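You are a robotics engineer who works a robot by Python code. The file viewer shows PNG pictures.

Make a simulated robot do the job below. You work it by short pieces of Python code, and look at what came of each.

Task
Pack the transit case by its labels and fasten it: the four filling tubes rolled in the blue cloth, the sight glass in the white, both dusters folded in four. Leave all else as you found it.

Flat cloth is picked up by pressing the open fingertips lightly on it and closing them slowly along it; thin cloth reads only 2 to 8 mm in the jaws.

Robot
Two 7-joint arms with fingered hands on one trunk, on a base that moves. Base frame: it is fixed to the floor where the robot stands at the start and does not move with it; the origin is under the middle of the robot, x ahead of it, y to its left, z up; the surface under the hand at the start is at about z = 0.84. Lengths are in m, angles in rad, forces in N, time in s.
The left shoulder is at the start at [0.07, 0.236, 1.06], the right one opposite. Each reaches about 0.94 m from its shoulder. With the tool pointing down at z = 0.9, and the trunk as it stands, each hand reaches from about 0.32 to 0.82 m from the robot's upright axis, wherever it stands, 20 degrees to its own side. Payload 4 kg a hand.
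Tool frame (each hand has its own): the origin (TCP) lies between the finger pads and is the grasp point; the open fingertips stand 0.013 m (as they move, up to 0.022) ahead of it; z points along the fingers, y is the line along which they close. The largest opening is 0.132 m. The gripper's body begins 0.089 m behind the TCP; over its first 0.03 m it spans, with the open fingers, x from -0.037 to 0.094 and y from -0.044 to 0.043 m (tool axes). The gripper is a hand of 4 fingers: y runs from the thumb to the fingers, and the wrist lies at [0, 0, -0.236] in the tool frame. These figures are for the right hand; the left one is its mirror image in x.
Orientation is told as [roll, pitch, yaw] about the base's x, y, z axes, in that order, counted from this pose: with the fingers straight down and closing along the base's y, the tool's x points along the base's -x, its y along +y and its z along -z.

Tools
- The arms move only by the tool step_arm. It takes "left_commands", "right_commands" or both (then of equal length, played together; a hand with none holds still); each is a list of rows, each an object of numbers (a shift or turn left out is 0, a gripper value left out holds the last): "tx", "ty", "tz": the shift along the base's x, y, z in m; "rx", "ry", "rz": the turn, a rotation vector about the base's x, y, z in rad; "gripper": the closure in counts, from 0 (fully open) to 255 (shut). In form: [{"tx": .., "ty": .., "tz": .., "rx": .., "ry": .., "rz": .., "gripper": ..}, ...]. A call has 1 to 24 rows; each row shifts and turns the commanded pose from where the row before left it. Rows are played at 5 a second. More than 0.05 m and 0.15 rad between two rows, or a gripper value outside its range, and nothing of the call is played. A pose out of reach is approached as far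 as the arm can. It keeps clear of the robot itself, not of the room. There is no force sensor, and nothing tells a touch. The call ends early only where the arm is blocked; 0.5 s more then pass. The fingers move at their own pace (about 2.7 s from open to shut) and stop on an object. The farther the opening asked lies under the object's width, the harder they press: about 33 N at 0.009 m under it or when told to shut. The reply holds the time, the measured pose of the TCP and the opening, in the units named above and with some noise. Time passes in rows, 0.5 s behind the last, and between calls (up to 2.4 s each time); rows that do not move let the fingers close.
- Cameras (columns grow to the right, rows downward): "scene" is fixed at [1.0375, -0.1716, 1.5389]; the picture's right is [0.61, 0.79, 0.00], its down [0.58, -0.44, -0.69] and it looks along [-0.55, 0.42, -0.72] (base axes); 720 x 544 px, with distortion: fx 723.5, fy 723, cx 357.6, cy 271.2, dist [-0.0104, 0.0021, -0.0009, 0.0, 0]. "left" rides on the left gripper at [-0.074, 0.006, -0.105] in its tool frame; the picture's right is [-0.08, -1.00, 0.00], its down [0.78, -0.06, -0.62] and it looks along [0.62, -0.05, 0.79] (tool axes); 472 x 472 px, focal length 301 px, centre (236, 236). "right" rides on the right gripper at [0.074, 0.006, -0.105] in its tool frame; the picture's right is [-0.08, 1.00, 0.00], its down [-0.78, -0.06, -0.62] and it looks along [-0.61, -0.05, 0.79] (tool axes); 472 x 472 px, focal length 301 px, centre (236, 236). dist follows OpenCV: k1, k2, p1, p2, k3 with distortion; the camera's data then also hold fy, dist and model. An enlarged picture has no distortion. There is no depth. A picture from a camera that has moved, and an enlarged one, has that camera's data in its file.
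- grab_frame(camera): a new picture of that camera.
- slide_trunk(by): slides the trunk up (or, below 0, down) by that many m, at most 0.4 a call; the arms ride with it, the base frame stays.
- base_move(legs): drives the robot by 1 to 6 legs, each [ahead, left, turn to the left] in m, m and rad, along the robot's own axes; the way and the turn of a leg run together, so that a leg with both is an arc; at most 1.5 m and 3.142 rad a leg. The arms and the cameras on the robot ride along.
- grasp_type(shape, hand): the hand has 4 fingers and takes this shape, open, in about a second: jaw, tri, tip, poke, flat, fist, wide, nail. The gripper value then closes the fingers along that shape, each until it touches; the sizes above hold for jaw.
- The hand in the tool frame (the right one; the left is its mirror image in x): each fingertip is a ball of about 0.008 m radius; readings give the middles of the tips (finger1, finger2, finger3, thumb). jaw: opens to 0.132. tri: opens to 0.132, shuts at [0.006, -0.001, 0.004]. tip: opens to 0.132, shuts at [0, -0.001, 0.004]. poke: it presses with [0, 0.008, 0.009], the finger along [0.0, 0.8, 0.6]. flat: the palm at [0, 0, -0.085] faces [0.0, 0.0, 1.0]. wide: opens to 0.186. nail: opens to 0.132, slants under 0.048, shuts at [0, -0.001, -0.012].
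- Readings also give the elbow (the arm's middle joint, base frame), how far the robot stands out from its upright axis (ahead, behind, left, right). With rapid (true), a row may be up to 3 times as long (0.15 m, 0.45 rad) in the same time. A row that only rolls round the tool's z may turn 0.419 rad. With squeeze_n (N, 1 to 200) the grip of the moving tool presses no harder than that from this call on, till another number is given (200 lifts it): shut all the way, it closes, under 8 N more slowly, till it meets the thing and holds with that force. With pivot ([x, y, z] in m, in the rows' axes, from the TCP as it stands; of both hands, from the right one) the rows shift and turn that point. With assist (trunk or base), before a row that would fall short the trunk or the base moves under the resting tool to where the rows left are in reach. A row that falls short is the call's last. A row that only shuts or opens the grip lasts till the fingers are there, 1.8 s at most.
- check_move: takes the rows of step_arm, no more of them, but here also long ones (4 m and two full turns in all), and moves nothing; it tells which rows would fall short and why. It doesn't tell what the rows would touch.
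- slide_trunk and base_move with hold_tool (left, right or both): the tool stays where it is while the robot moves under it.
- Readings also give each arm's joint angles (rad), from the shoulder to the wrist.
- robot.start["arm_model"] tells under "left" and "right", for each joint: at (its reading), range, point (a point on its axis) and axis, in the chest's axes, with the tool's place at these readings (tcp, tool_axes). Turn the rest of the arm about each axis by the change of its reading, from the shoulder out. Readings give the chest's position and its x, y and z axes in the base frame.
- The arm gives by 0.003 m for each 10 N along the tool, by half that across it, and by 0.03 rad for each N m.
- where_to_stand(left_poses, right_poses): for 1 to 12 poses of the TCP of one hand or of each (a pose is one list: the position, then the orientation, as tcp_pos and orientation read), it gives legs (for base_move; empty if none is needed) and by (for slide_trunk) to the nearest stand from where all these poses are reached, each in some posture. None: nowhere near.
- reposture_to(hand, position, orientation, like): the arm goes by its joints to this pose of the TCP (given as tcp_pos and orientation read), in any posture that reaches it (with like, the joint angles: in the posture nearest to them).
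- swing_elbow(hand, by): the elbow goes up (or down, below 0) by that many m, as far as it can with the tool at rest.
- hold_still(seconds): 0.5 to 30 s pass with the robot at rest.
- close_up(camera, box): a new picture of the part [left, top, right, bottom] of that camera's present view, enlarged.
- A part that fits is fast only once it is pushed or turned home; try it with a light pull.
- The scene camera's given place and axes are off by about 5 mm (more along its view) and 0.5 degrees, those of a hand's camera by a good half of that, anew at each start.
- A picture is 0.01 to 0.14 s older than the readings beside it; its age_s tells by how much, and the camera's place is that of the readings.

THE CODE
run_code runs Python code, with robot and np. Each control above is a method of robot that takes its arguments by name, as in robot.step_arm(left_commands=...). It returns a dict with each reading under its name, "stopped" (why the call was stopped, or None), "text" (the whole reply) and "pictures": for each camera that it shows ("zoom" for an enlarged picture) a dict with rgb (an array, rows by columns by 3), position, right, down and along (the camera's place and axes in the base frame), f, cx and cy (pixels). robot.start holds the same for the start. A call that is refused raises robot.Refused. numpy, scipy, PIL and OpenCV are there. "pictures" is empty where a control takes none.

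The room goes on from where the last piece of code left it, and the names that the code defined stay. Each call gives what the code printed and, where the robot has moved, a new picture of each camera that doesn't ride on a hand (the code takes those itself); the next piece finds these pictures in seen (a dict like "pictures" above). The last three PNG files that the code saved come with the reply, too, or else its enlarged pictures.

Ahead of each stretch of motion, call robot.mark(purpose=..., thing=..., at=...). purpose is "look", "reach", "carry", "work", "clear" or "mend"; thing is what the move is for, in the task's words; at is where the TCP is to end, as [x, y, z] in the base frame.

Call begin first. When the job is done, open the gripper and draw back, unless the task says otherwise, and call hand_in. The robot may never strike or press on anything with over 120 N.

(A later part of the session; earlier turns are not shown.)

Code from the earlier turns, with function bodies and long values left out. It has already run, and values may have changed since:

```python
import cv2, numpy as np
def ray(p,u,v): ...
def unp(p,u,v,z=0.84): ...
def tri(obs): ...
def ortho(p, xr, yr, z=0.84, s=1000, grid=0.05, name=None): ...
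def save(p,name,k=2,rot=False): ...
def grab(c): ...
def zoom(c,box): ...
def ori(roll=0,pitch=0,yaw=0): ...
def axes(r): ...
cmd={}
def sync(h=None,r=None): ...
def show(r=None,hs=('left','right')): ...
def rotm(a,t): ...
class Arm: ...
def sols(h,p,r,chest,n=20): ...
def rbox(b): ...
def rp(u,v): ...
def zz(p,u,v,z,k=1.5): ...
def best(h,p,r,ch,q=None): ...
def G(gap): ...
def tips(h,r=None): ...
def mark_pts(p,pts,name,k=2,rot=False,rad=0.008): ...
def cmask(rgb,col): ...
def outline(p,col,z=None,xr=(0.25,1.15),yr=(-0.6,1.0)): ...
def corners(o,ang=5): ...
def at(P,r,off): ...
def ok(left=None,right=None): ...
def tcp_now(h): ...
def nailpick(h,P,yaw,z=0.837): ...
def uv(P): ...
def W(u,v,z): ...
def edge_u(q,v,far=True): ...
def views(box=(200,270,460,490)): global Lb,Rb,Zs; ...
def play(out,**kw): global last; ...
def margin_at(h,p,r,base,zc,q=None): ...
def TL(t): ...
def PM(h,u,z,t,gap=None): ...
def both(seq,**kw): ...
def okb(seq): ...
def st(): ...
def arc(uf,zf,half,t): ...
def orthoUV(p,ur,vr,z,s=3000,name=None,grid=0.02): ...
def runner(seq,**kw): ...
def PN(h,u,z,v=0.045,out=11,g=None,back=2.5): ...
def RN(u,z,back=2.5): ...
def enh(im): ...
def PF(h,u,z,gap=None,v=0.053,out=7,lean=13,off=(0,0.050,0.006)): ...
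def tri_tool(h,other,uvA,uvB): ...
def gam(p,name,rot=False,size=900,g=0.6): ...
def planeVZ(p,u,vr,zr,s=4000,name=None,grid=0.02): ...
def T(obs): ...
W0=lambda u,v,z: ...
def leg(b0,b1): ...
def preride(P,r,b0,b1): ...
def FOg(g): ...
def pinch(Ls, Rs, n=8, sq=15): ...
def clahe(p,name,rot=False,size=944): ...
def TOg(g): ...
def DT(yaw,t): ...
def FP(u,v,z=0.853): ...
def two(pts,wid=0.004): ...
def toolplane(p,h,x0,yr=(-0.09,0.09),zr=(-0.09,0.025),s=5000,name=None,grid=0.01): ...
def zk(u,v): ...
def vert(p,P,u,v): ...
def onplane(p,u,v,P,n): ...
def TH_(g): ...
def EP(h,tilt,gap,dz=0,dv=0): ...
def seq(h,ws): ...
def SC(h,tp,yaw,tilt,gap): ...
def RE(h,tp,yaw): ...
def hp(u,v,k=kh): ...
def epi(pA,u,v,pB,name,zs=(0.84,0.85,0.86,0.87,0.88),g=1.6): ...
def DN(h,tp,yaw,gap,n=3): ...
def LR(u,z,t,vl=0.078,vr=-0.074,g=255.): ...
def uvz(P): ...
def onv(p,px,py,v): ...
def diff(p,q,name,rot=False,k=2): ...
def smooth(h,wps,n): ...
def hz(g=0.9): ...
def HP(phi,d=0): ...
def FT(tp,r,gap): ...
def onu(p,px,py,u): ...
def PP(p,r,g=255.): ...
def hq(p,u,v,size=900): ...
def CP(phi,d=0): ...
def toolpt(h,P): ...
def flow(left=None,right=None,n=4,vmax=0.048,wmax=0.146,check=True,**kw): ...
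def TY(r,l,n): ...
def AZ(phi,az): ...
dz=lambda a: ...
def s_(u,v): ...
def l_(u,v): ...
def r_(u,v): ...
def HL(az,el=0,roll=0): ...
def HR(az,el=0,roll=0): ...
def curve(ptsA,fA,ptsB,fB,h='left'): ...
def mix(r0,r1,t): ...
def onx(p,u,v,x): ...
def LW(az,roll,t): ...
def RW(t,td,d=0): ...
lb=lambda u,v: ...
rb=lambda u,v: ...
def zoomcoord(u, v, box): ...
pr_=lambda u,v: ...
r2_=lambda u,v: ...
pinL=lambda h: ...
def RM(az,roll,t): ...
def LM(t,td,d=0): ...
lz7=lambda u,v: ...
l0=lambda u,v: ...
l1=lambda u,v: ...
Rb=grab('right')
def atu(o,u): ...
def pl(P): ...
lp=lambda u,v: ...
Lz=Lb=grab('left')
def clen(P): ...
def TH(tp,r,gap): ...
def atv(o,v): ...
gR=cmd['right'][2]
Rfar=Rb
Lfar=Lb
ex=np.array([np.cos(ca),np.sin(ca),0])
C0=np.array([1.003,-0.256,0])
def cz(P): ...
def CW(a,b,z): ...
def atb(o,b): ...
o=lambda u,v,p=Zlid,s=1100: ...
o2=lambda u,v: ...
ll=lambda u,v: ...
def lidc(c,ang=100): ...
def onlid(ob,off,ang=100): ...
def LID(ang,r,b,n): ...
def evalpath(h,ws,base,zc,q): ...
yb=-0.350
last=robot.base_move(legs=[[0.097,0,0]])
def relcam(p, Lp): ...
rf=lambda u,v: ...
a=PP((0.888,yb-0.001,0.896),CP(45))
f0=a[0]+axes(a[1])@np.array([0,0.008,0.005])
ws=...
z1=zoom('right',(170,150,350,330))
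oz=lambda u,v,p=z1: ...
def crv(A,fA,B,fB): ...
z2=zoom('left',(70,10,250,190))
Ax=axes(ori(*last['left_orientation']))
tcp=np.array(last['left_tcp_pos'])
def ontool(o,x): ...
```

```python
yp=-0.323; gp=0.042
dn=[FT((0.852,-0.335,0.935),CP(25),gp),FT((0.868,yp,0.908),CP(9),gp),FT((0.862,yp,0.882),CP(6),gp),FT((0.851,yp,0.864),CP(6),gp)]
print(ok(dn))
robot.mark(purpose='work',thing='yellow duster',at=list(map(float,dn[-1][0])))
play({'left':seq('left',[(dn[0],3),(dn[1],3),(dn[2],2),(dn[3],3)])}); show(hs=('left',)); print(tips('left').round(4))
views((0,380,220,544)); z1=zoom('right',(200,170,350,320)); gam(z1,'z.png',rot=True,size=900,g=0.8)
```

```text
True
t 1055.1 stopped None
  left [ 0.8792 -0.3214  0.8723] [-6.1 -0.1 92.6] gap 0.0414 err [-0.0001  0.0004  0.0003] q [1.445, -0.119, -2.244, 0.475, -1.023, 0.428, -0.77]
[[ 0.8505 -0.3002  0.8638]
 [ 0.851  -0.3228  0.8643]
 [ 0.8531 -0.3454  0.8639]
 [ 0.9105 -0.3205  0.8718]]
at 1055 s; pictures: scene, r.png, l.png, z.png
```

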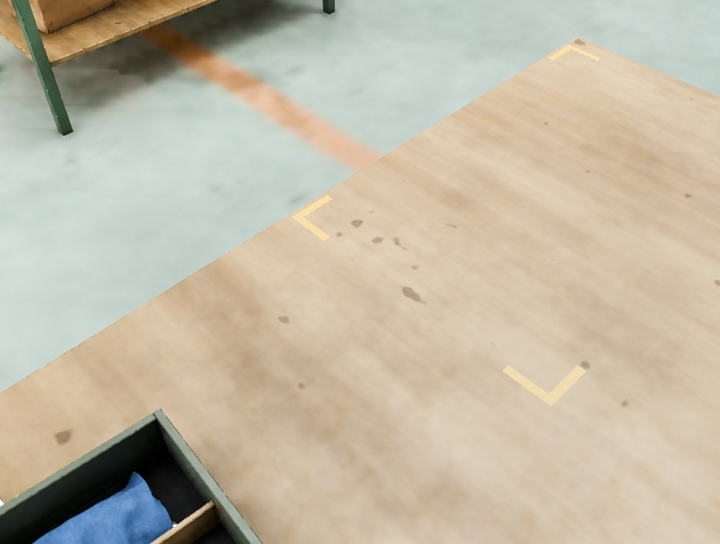

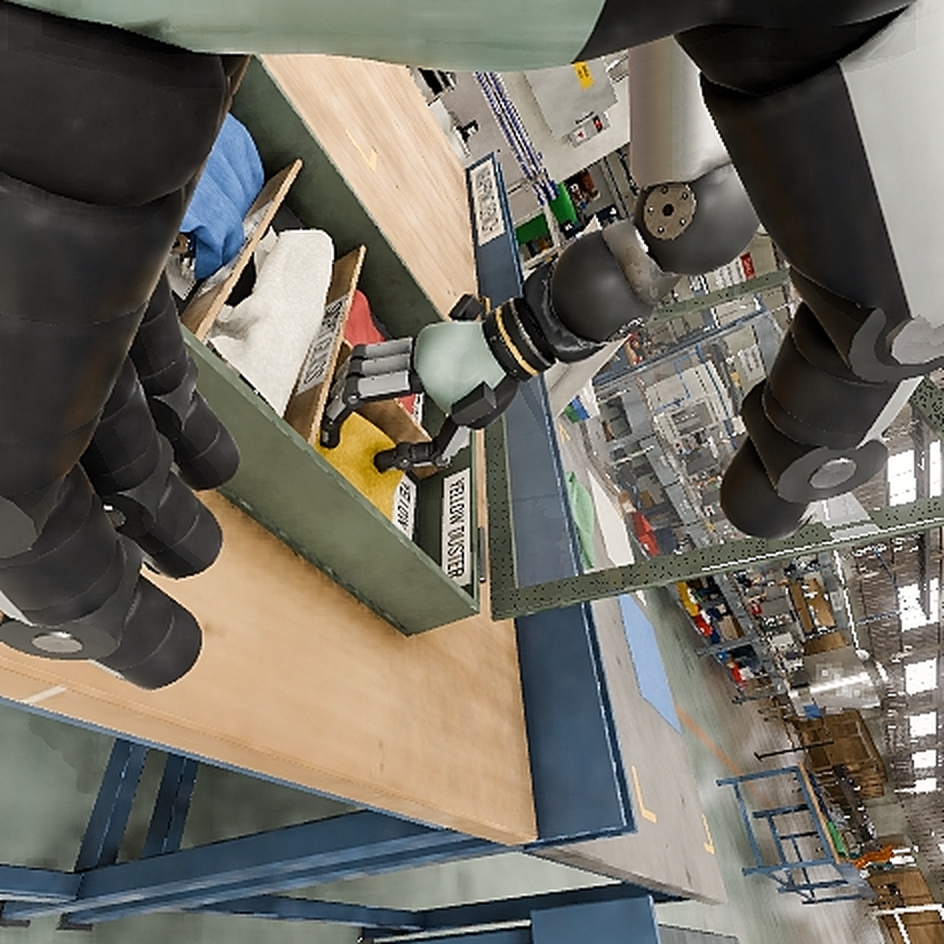

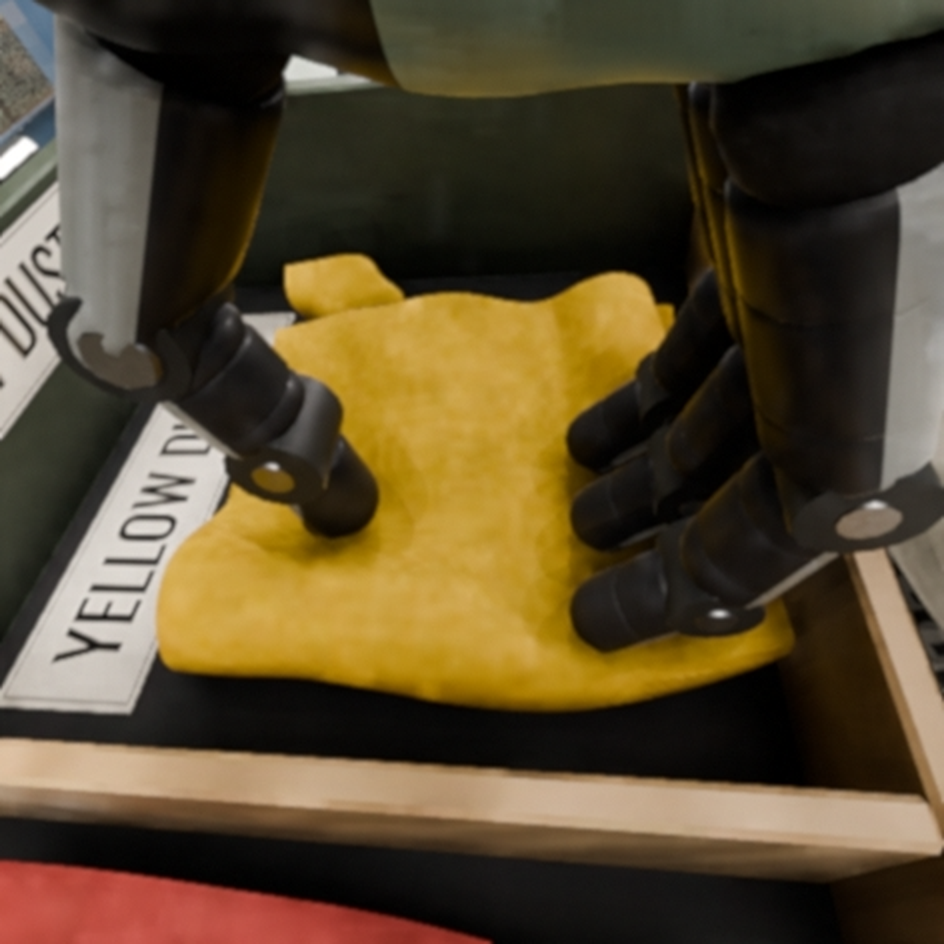

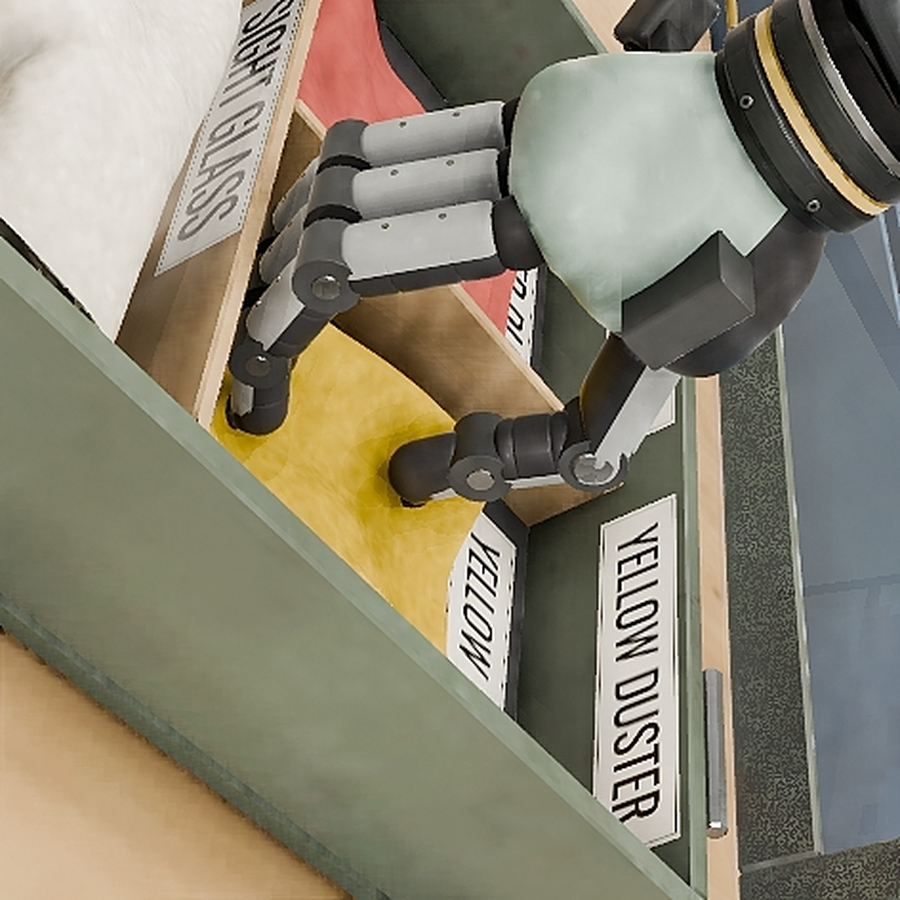

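```python
up=[FT((0.853,yp,0.885),CP(8),gp),FT((0.85,-0.305,0.94),CP(18),0.06),FT((0.83,-0.27,1.02),CP(28),0.09)]
robot.mark(purpose='clear',thing='yellow duster',at=list(map(float,up[-1][0])))
flow(up,None,n=3); show(hs=('left',))
views((0,380,220,544)); z1=zoom('right',(200,170,350,320)); gam(z1,'z.png',rot=True,size=900,g=0.8)
```

```text
t 1057.8 stopped None
  left [ 0.8746 -0.2701  1.0483] [-27.8  -0.3  92.8] gap 0.0882 err [ 0.0002 -0.002  -0.001 ] q [1.784, 0.429, -1.92, 1.484, -1.089, -0.213, -0.52]
at 1058 s; pictures: scene, r.png, l.png, z.png
```

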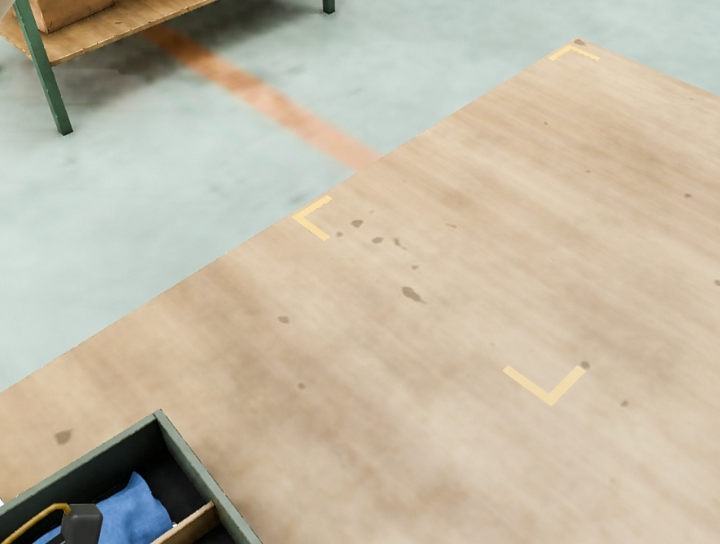

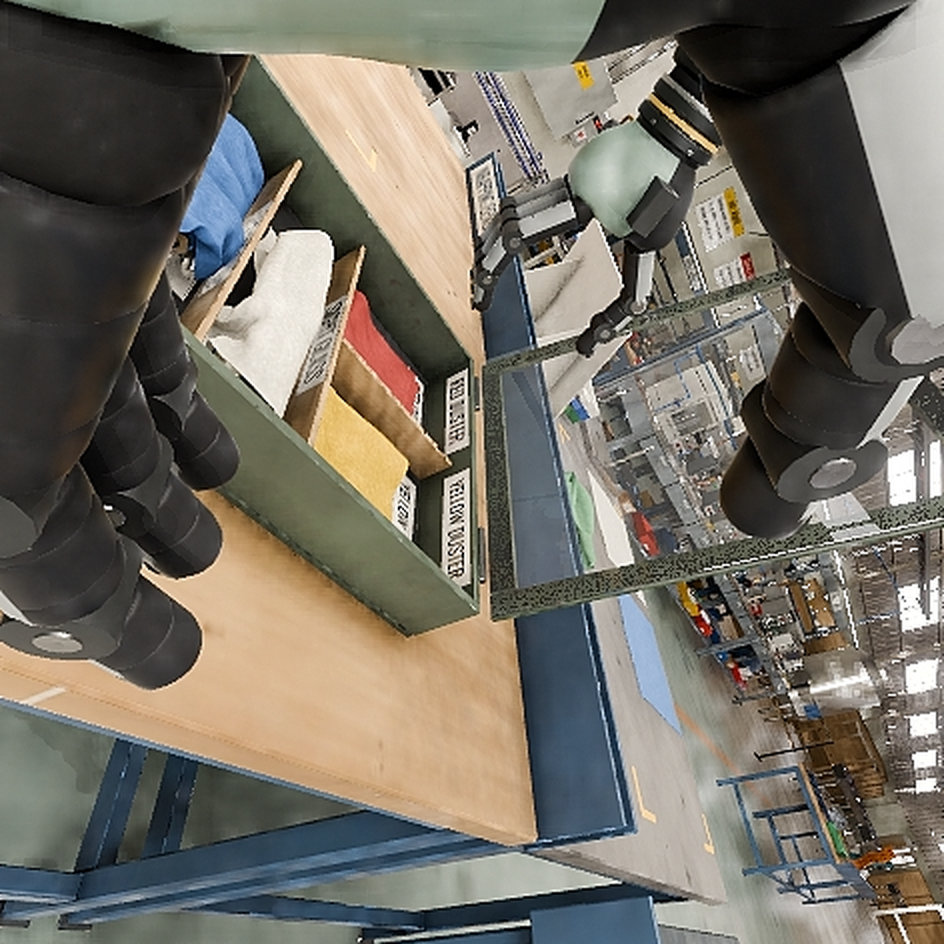

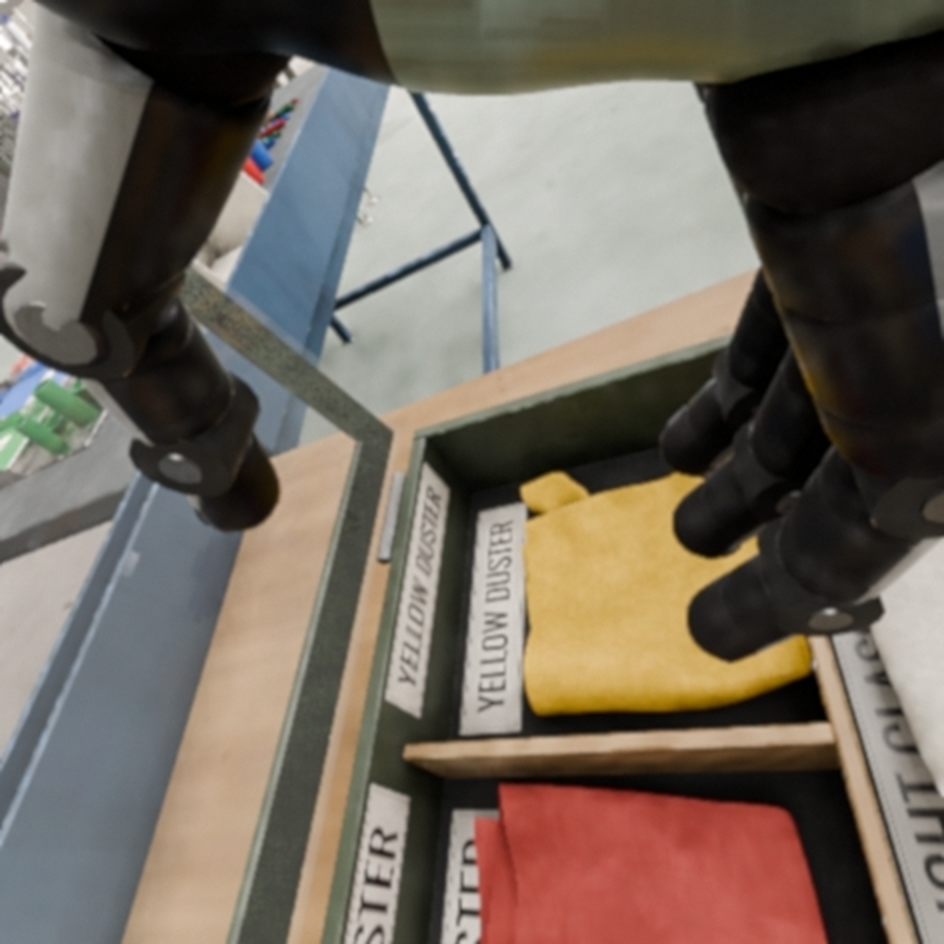

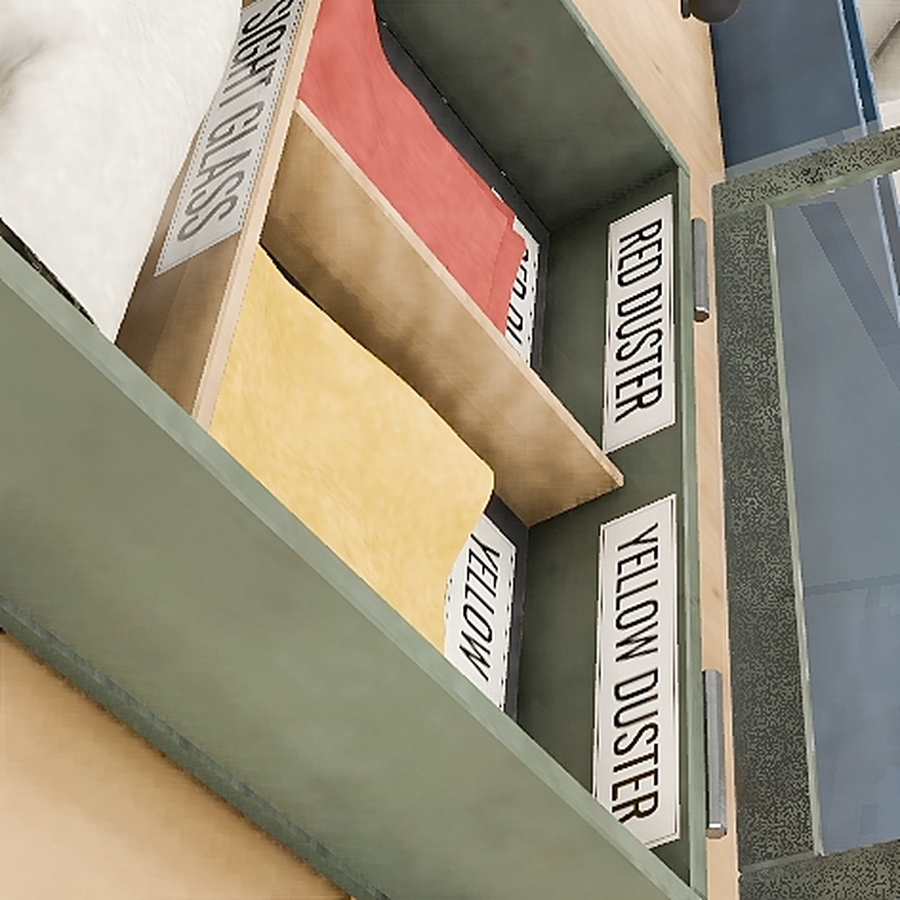

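```python
def ata(o,a):
    p=o[0]; d=ray(*o); t=(a-(p['position']-C0)@ex)/(d@ex); return cz(p['position']+t*d)
rF=lambda u,v:(Rfar,)+rp(u,v); lF=lambda u,v:(Lfar,)+rp(u,v); Rz=Rb; Lz=Lb
for px in [(391,320),(391,370),(378,440)]: print('white',[ata(rF(*px),a) for a in (-0.245,-0.225)])
for px in [(325,240),(331,275),(330,330)]: print('blue',[ata(rF(*px),a) for a in (-0.33,-0.31)])
print('white width (left far pic)',cz(unp(*lF(378,900),0.885)),cz(unp(*lF(500,900),0.885)),'blue',cz(unp(*lF(545,880),0.885)),cz(unp(*lF(728,880),0.885)))
T([rF(392,322),r_(333,243)]); T([rF(362,308),r_(287,229)])
ortho(Lb,(0.78,1.02),(-0.45,-0.16),z=0.858,s=3000,grid=0.02,name='a.png')
```

```text
white [array([-0.245 ,  0.0706,  0.9037]), array([-0.225 ,  0.1164,  0.8844])]
white [array([-0.245 , -0.0212,  0.9133]), array([-0.225 ,  0.0166,  0.8949])]
white [array([-0.245 , -0.1116,  0.9105]), array([-0.225 , -0.0816,  0.8918])]
blue [array([-0.33  ,  0.1127,  0.8826]), array([-0.31  ,  0.1909,  0.8492])]
blue [array([-0.33 ,  0.013,  0.91 ]), array([-0.31  ,  0.0775,  0.8804])]
blue [array([-0.33  , -0.0887,  0.9295]), array([-0.31  , -0.038 ,  0.9025])]
white width (left far pic) [-0.2118 -0.0075  0.885 ] [-0.2768 -0.0106  0.885 ] blue [-0.2977 -0.0185  0.885 ] [-0.3713 -0.0212  0.885 ]
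[ 0.7653 -0.1751  0.8969] [ 0.3524 -1.1798] [0.002 0.002]
[ 0.729  -0.2021  0.8866] [ 0.3129 -1.202 ] [0.0028 0.0028]
at 1058 s; pictures: a.png
```

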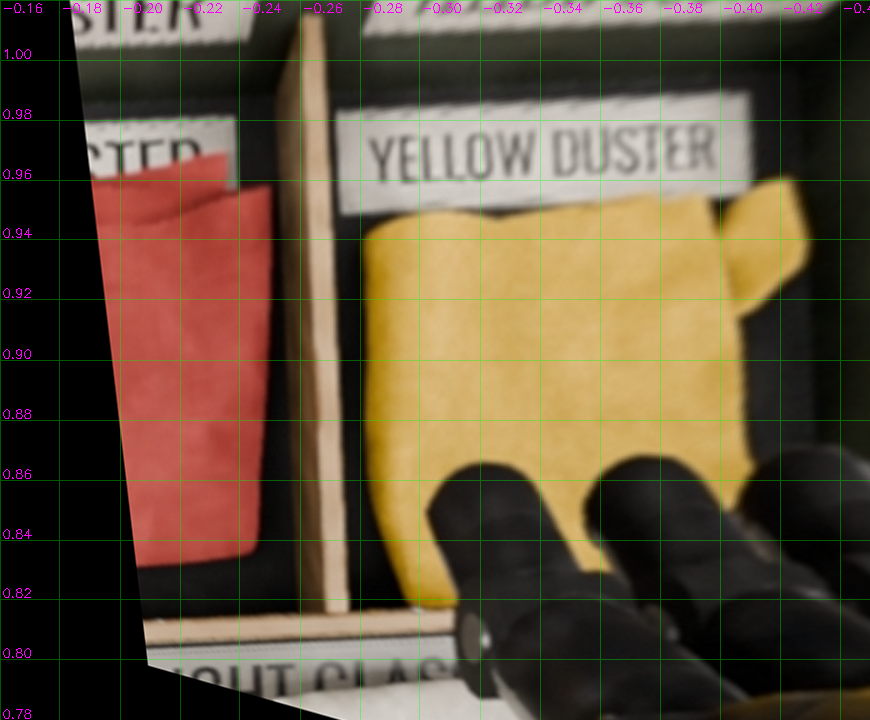

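```python
bl=0.11
pre=FT(LID(100,0.355,bl,-0.05),CP(44),0.09)
robot.mark(purpose='reach',thing='lid of the transit case',at=list(map(float,pre[0])))
gL=cmd['left'][2]
last=robot.slide_trunk(by=0.09); sync(); cmd['left'][2]=gL; cmd['right'][2]=gR
way=[FT((0.88,-0.215,1.19),CP(36),0.09),pre]
print(ok(way+[FT(LID(100,0.352,bl,-0.005),CP(44),0.09),FT(LID(100,0.352,bl,-0.005),CP(44),0.04)]))
flow(way,None,n=4); show(); print(last['chest position'])
views((0,380,220,544)); z1=zoom('right',(0,200,200,400)); gam(z1,'z.png',rot=True,size=900,g=0.8)
```

```text
True
t 1062.0 stopped None
  left [ 1.0503 -0.144   1.3134] [-44.3   0.   92.3] gap 0.0882 err [-0.0021 -0.0002  0.0007] q [1.904, 0.361, -1.97, 0.815, -0.883, 0.049, -1.016]
  right [ 0.7216 -0.638   1.1714] [-59.8  -0.1 100.6] gap 0.1076 err [-0.0007 -0.0006  0.0003] q [1.517, 1.316, -1.967, 2.464, -0.14, -0.993, -1.414]
[0.1799, -0.4322, 1.4233]
at 1062 s; pictures: scene, r.png, l.png, z.png
```

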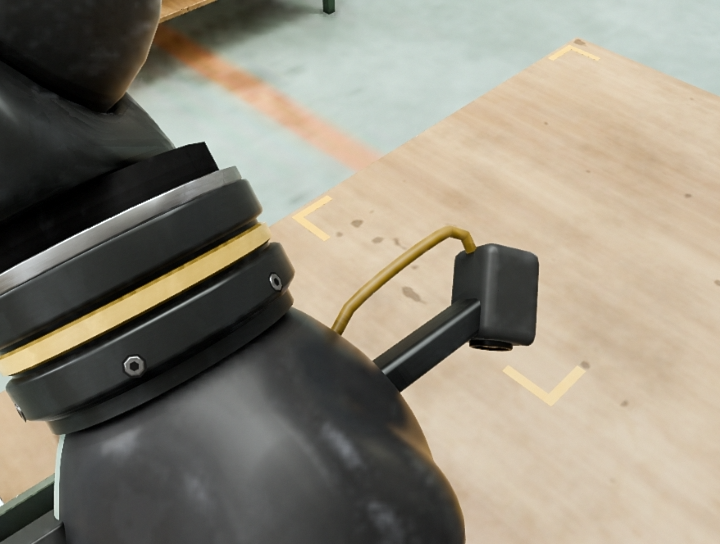

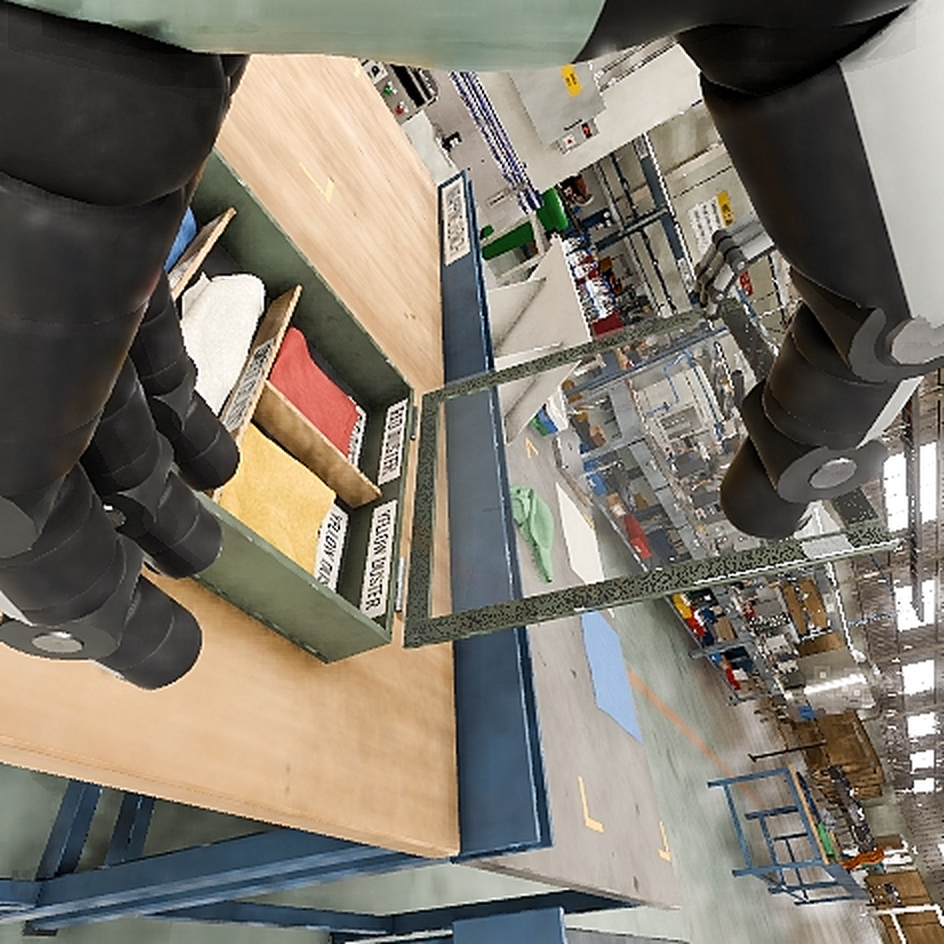

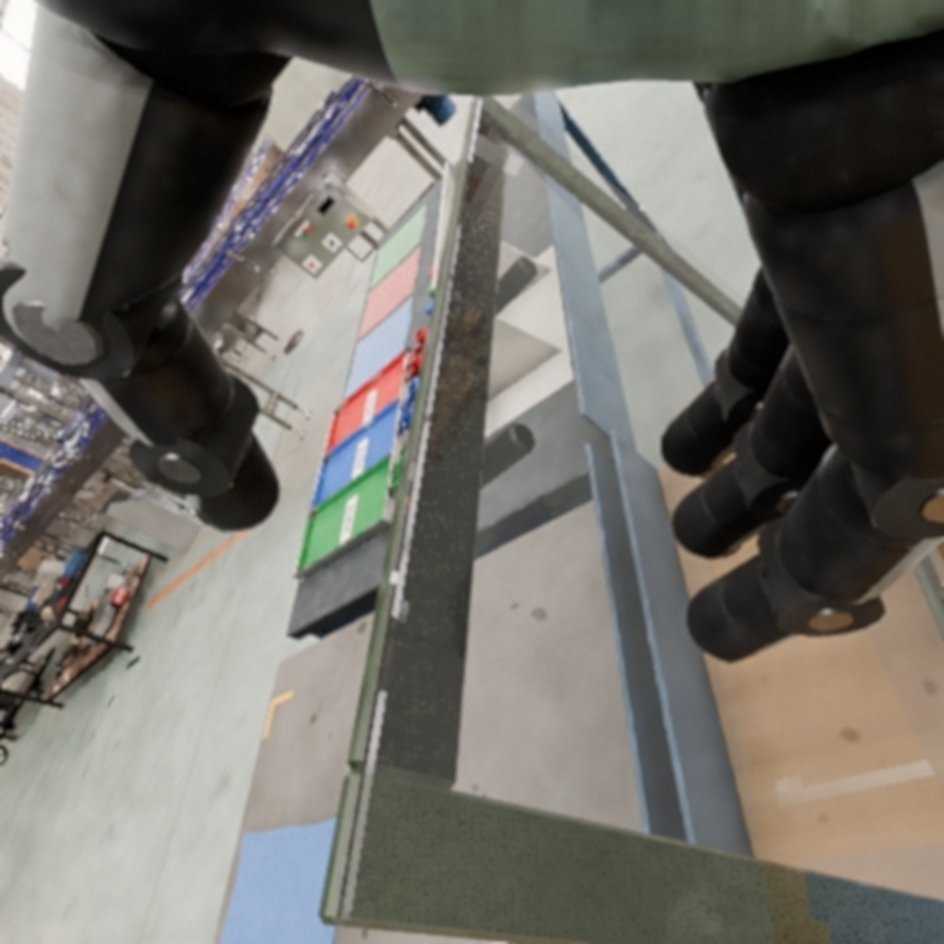

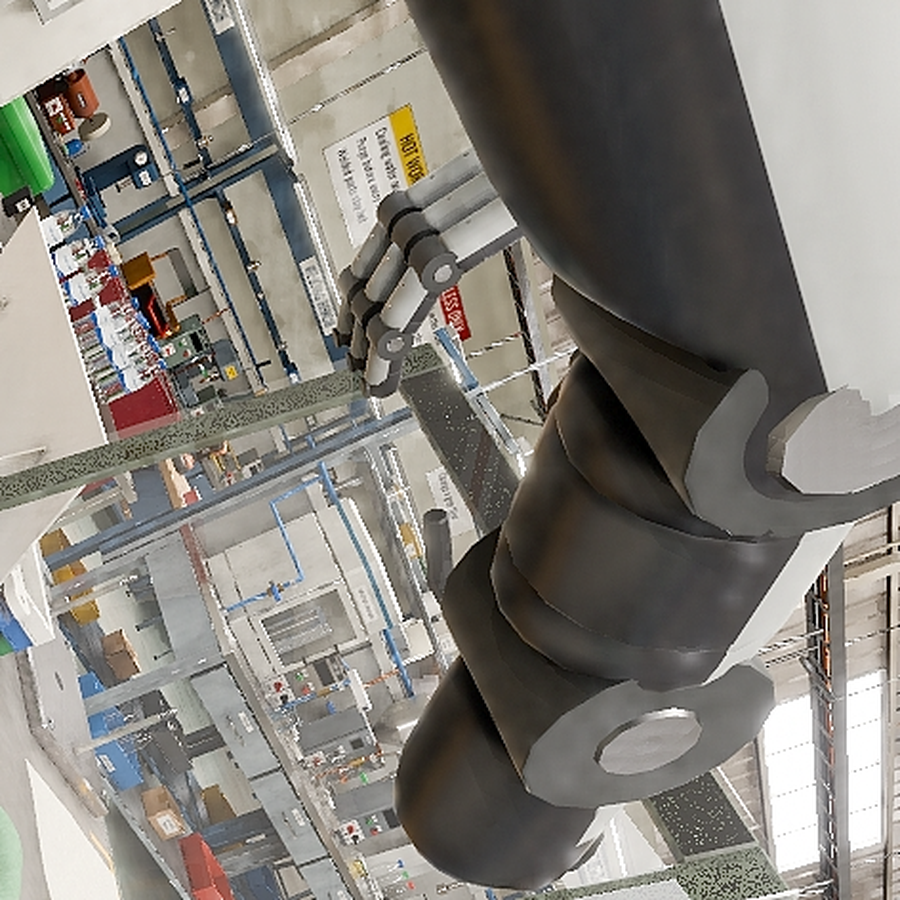

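```python
Lz=Lb;Rz=Rb; oz=lambda u,v,p=z1:(p,)+hq(p,u,v,900)
for nm,obs in [('TL inner',[l_(343,922),oz(432,343)]),('TR',[l_(479,98),r_(893,543)]),('win TL',[l_(455,790),oz(402,393)]),('handle L base',[l_(520,438),oz(436,515)])]:
    X,e=tri(obs); print(nm,cz(X),lidc(cz(X)),np.round(e,4))
for px,b in [((343,922),0.187),((322,918),0.187),((349,765),0.160),((368,767),0.160),((455,790),0.160)]: print(px,lidc(atb(l_(*px),b)))
z2=zoom('left',(240,0,340,100)); gam(z2,'z2.png',rot=True,size=800,g=0.8)
```

```text
TL inner [0.0784 0.1841 1.3097] [0.4021 0.1841 0.0016] [0.0018 0.0018]
TR [ 0.0833 -0.1785  1.3083] [ 0.4016 -0.1785  0.0067] [0.0028 0.0028]
win TL [0.0804 0.159  1.2855] [0.3786 0.159  0.0078] [0.0026 0.0026]
handle L base [0.0743 0.0531 1.2726] [0.3648 0.0531 0.004 ] [0.0005 0.0005]
(343, 922) [ 0.4822  0.187  -0.1665]
(322, 918) [ 0.4771  0.187  -0.1591]
(349, 765) [0.402  0.16   0.0073]
(368, 767) [0.3987 0.16   0.0054]
(455, 790) [0.3757 0.16   0.008 ]
at 1062 s; pictures: z2.png
```

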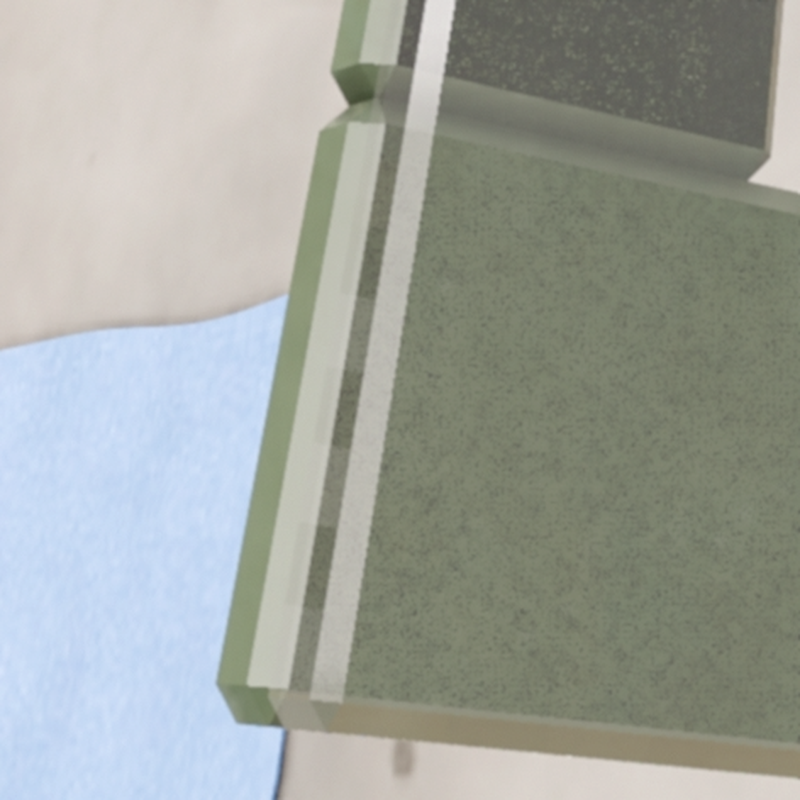

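```python
def cage(phi,theta,rf,nf=-0.010,clr=0.001):
    dl=np.radians(theta-(90-phi)); y=np.array([-np.sin(dl),-np.cos(dl)]); z=np.array([-np.cos(dl),np.sin(dl)])
    def dist(P): return np.linalg.norm(np.maximum(np.maximum(np.array([0,0.0])-P,P-np.array([0.402,0.010])),0),axis=-1).min()
    F=np.array([rf,nf])
    for gq in np.arange(0.09,0.0,-0.0005):
        al=np.radians(np.interp(gq,[0,0.043,0.09],[40,20,10])); Tt=F-(gq+0.0175)*y; Td=Tt-0.021*(np.sin(al)*y+np.cos(al)*z)
        if dist(np.linspace(Tt,Td,12))-0.0085<clr: break
    al=np.radians(np.interp(gq,[0,0.043,0.09],[53,32,15])); Fd=F+0.0235*(np.sin(al)*y-np.cos(al)*z)
    return gq,Tt.round(4),round(dist(np.linspace(F,Fd,12))-0.0085,4)
sched=[(100,44,0.349),(90,44,0.358),(80,45,0.366),(70,46,0.373),(60,47,0.379),(50,47,0.383),(40,46,0.386),(30,44,0.389),(20,43,0.391),(10,43,0.393),(3,44,0.394)]
ARC=[]
for ph,th,rf in sched:
    gq,Tt,cf=cage(ph,th,rf); print(ph,th-(90-ph),round(gq,4),Tt,cf); ARC.append((ph,th,rf,gq))
ARC=np.array(ARC)
def arcw(ph,extra=0.0):
    th,rf,gq=[np.interp(-ph,-ARC[:,0],ARC[:,i]) for i in (1,2,3)]
    return FT(LID(ph,rf,bl,-0.010),CP(th),gq+extra)
print(ok([FT(LID(100,0.349,bl,-0.011),CP(44),0.075)]+[arcw(p) for p in range(100,2,-6)]))
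```

```text
100 54 0.0415 [0.3967 0.0247] 0.0015
90 44 0.029 [0.3903 0.0234] 0.0015
80 35 0.0195 [0.3872 0.0203] 0.0015
70 26 0.015 [0.3872 0.0192] 0.0015
60 17 0.013 [0.3879 0.0192] 0.0015
50 7 0.012 [0.3866 0.0193] 0.0015
40 -4 0.012 [0.3839 0.0194] 0.0015
30 -16 0.013 [0.3806 0.0193] 0.0015
20 -27 0.0155 [0.376  0.0194] 0.0015
10 -37 0.019 [0.371  0.0192] 0.0015
3 -43 0.0225 [0.3667 0.0193] 0.0014
True
at 1062 s; pictures: scene
```

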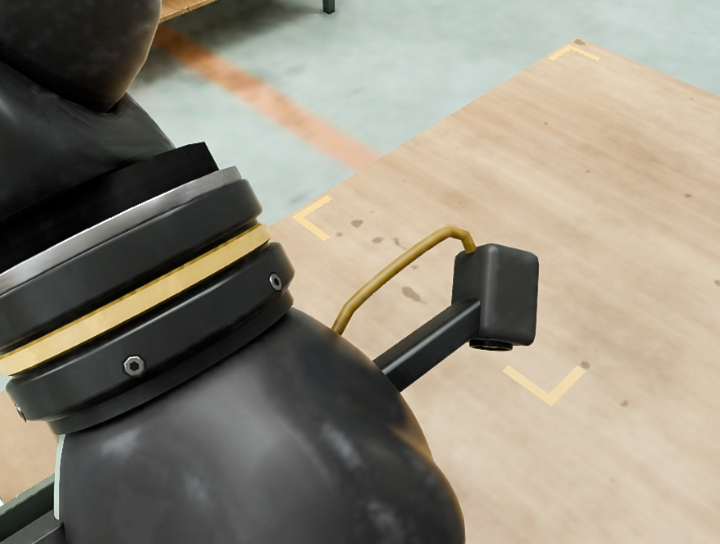

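```python
sched=[(100,44,0.341),(90,44,0.352),(80,45,0.362),(70,46,0.370),(60,47,0.377),(50,47,0.381),(40,46,0.385),(30,44,0.388),(20,43,0.390),(10,43,0.392),(3,44,0.393)]
ARC=np.array([(ph,th,rf,cage(ph,th,rf)[0]) for ph,th,rf in sched]); print(ARC[:,3].round(4))
robot.mark(purpose='reach',thing='lid of the transit case',at=list(map(float,arcw(100)[0])))
play({'left':seq('left',[(FT(LID(100,0.347,bl,-0.016),CP(44),0.075),3),(arcw(100,0.004),4)])})
Zs=zoom('scene',(0,0,720,544)); Lh=grab('left'); save(Lh,'z.png',rot=True)
robot.mark(purpose='work',thing='lid of the transit case',at=list(map(float,arcw(60)[0])))
phs=[99,97,94.5,91.5,88,84,80,76,72,68,64,60]
play({'left':[list(arcw(p,0.001)) for p in phs]}); show(hs=('left',))
Rz=Rb=grab('right'); Lz=Lb=grab('left'); save(Rb,'r.png',rot=True); save(Lb,'l.png',rot=True)
```

```text
[0.0465 0.0315 0.02   0.015  0.013  0.012  0.012  0.013  0.0155 0.019  0.0225]
t 1066.9 stopped None
  left [ 0.8141 -0.154   1.2488] [-47.2   0.3  92.2] gap 0.0195 err [-0.0009 -0.0002 -0.0011] q [2.011, 0.948, -1.943, 2.058, -1.03, -0.501, -0.559]
at 1067 s; pictures: scene, z.png, r.png, l.png
```

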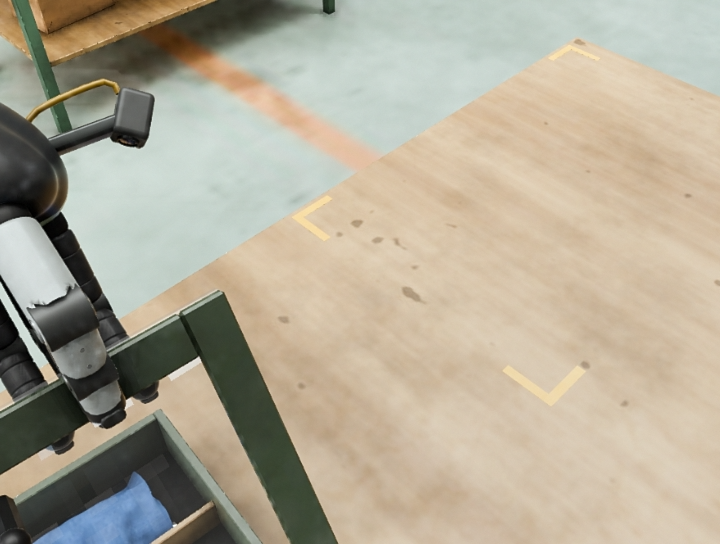

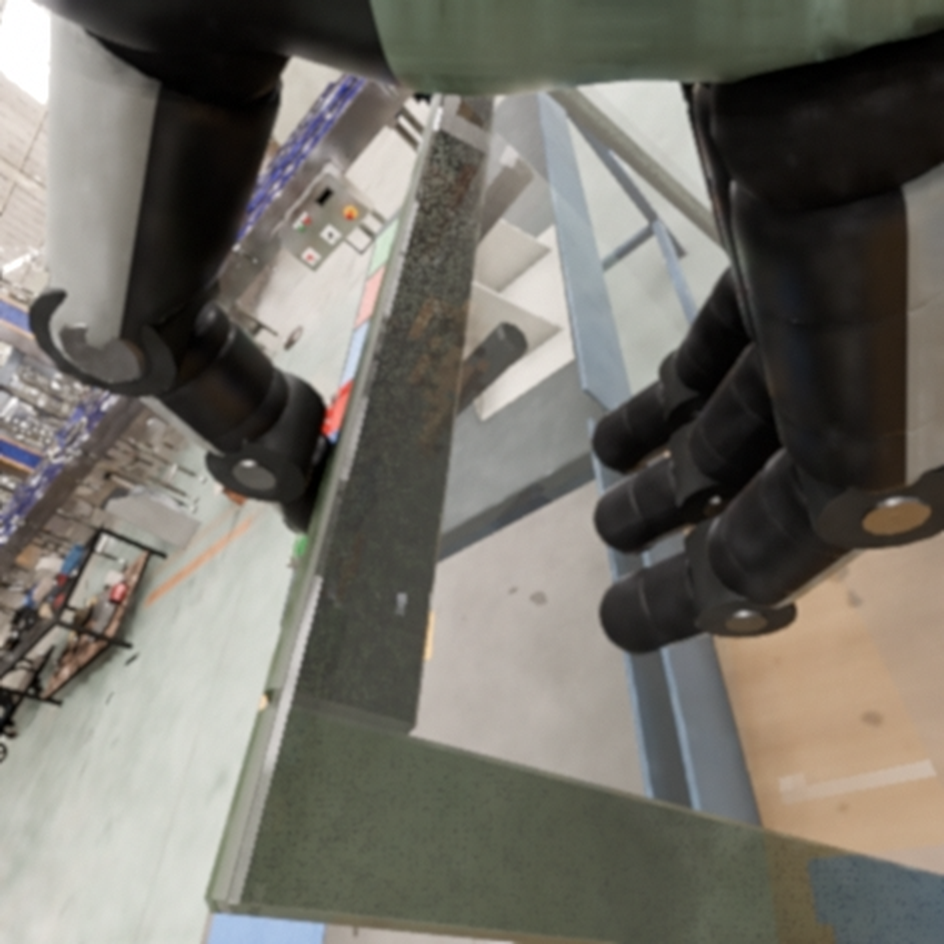

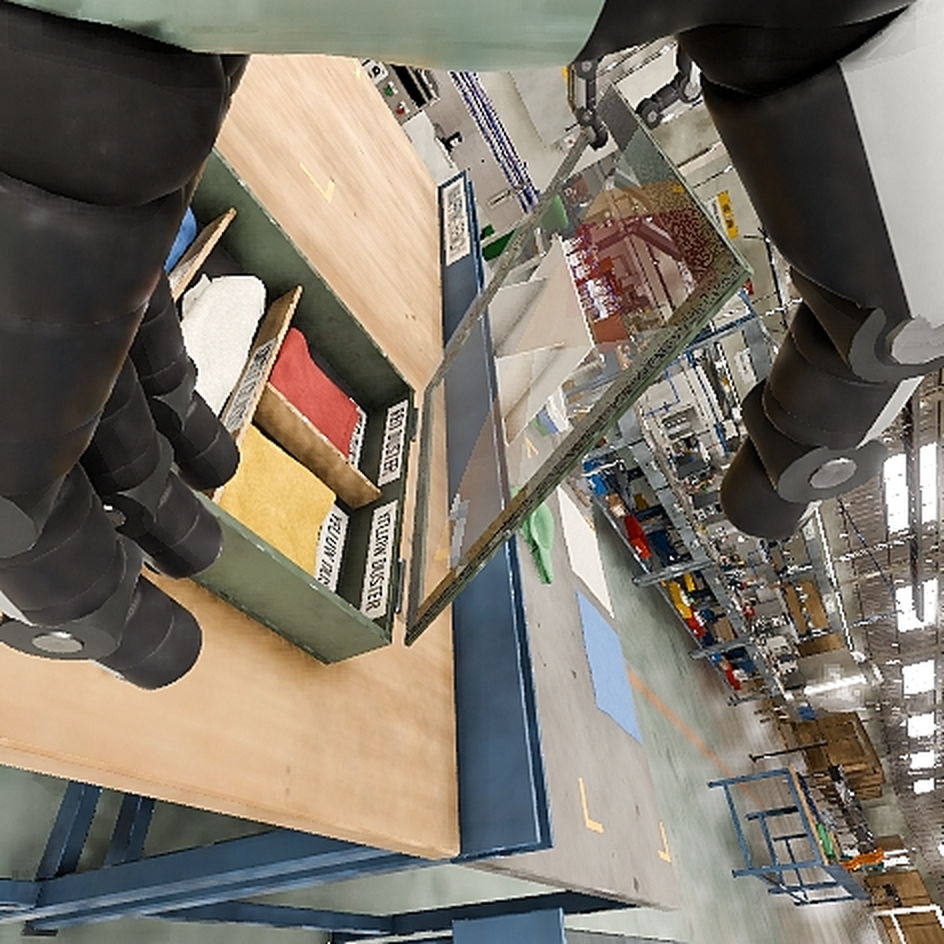

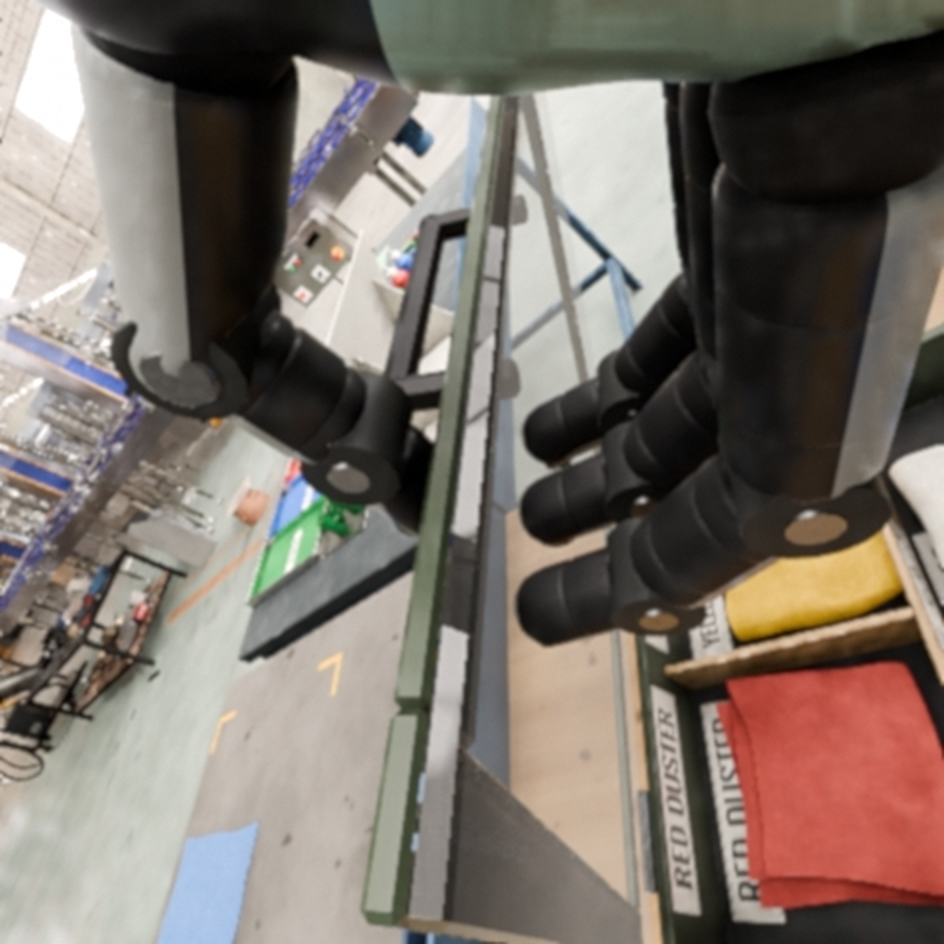

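```python
robot.mark(purpose='work',thing='lid of the transit case',at=list(map(float,arcw(7)[0])))
phs=[58,55,51,47,43,39,35,31,27,23,19,15.5,12.5,10,8,7]
print(ok([arcw(p,0.002) for p in phs]))
play({'left':[list(arcw(p,0.002)) for p in phs]}); show(hs=('left',)); print([cz(t) for t in tips('left')])
Zs=zoom('scene',(0,330,290,544)); save(Zs,'z.png',k=1.5)
Rz=Rb=grab('right'); Lz=Lb=grab('left'); save(Rb,'r.png',rot=True); save(Lb,'l.png',rot=True)
```

```text
True
t 1070.6 stopped None
  left [ 0.6274 -0.1611  0.969 ] [-43.5   0.1  92.2] gap 0.0232 err [0.0019 0.0006 0.0002] q [1.15, 1.138, -2.166, 2.243, 0.318, -1.047, -1.609]
[array([-0.3826,  0.1333,  0.9485]), array([-0.3839,  0.1113,  0.9506]), array([-0.3833,  0.0875,  0.9497]), array([-0.3614,  0.1096,  0.9782])]
at 1071 s; pictures: scene, z.png, r.png, l.png
```

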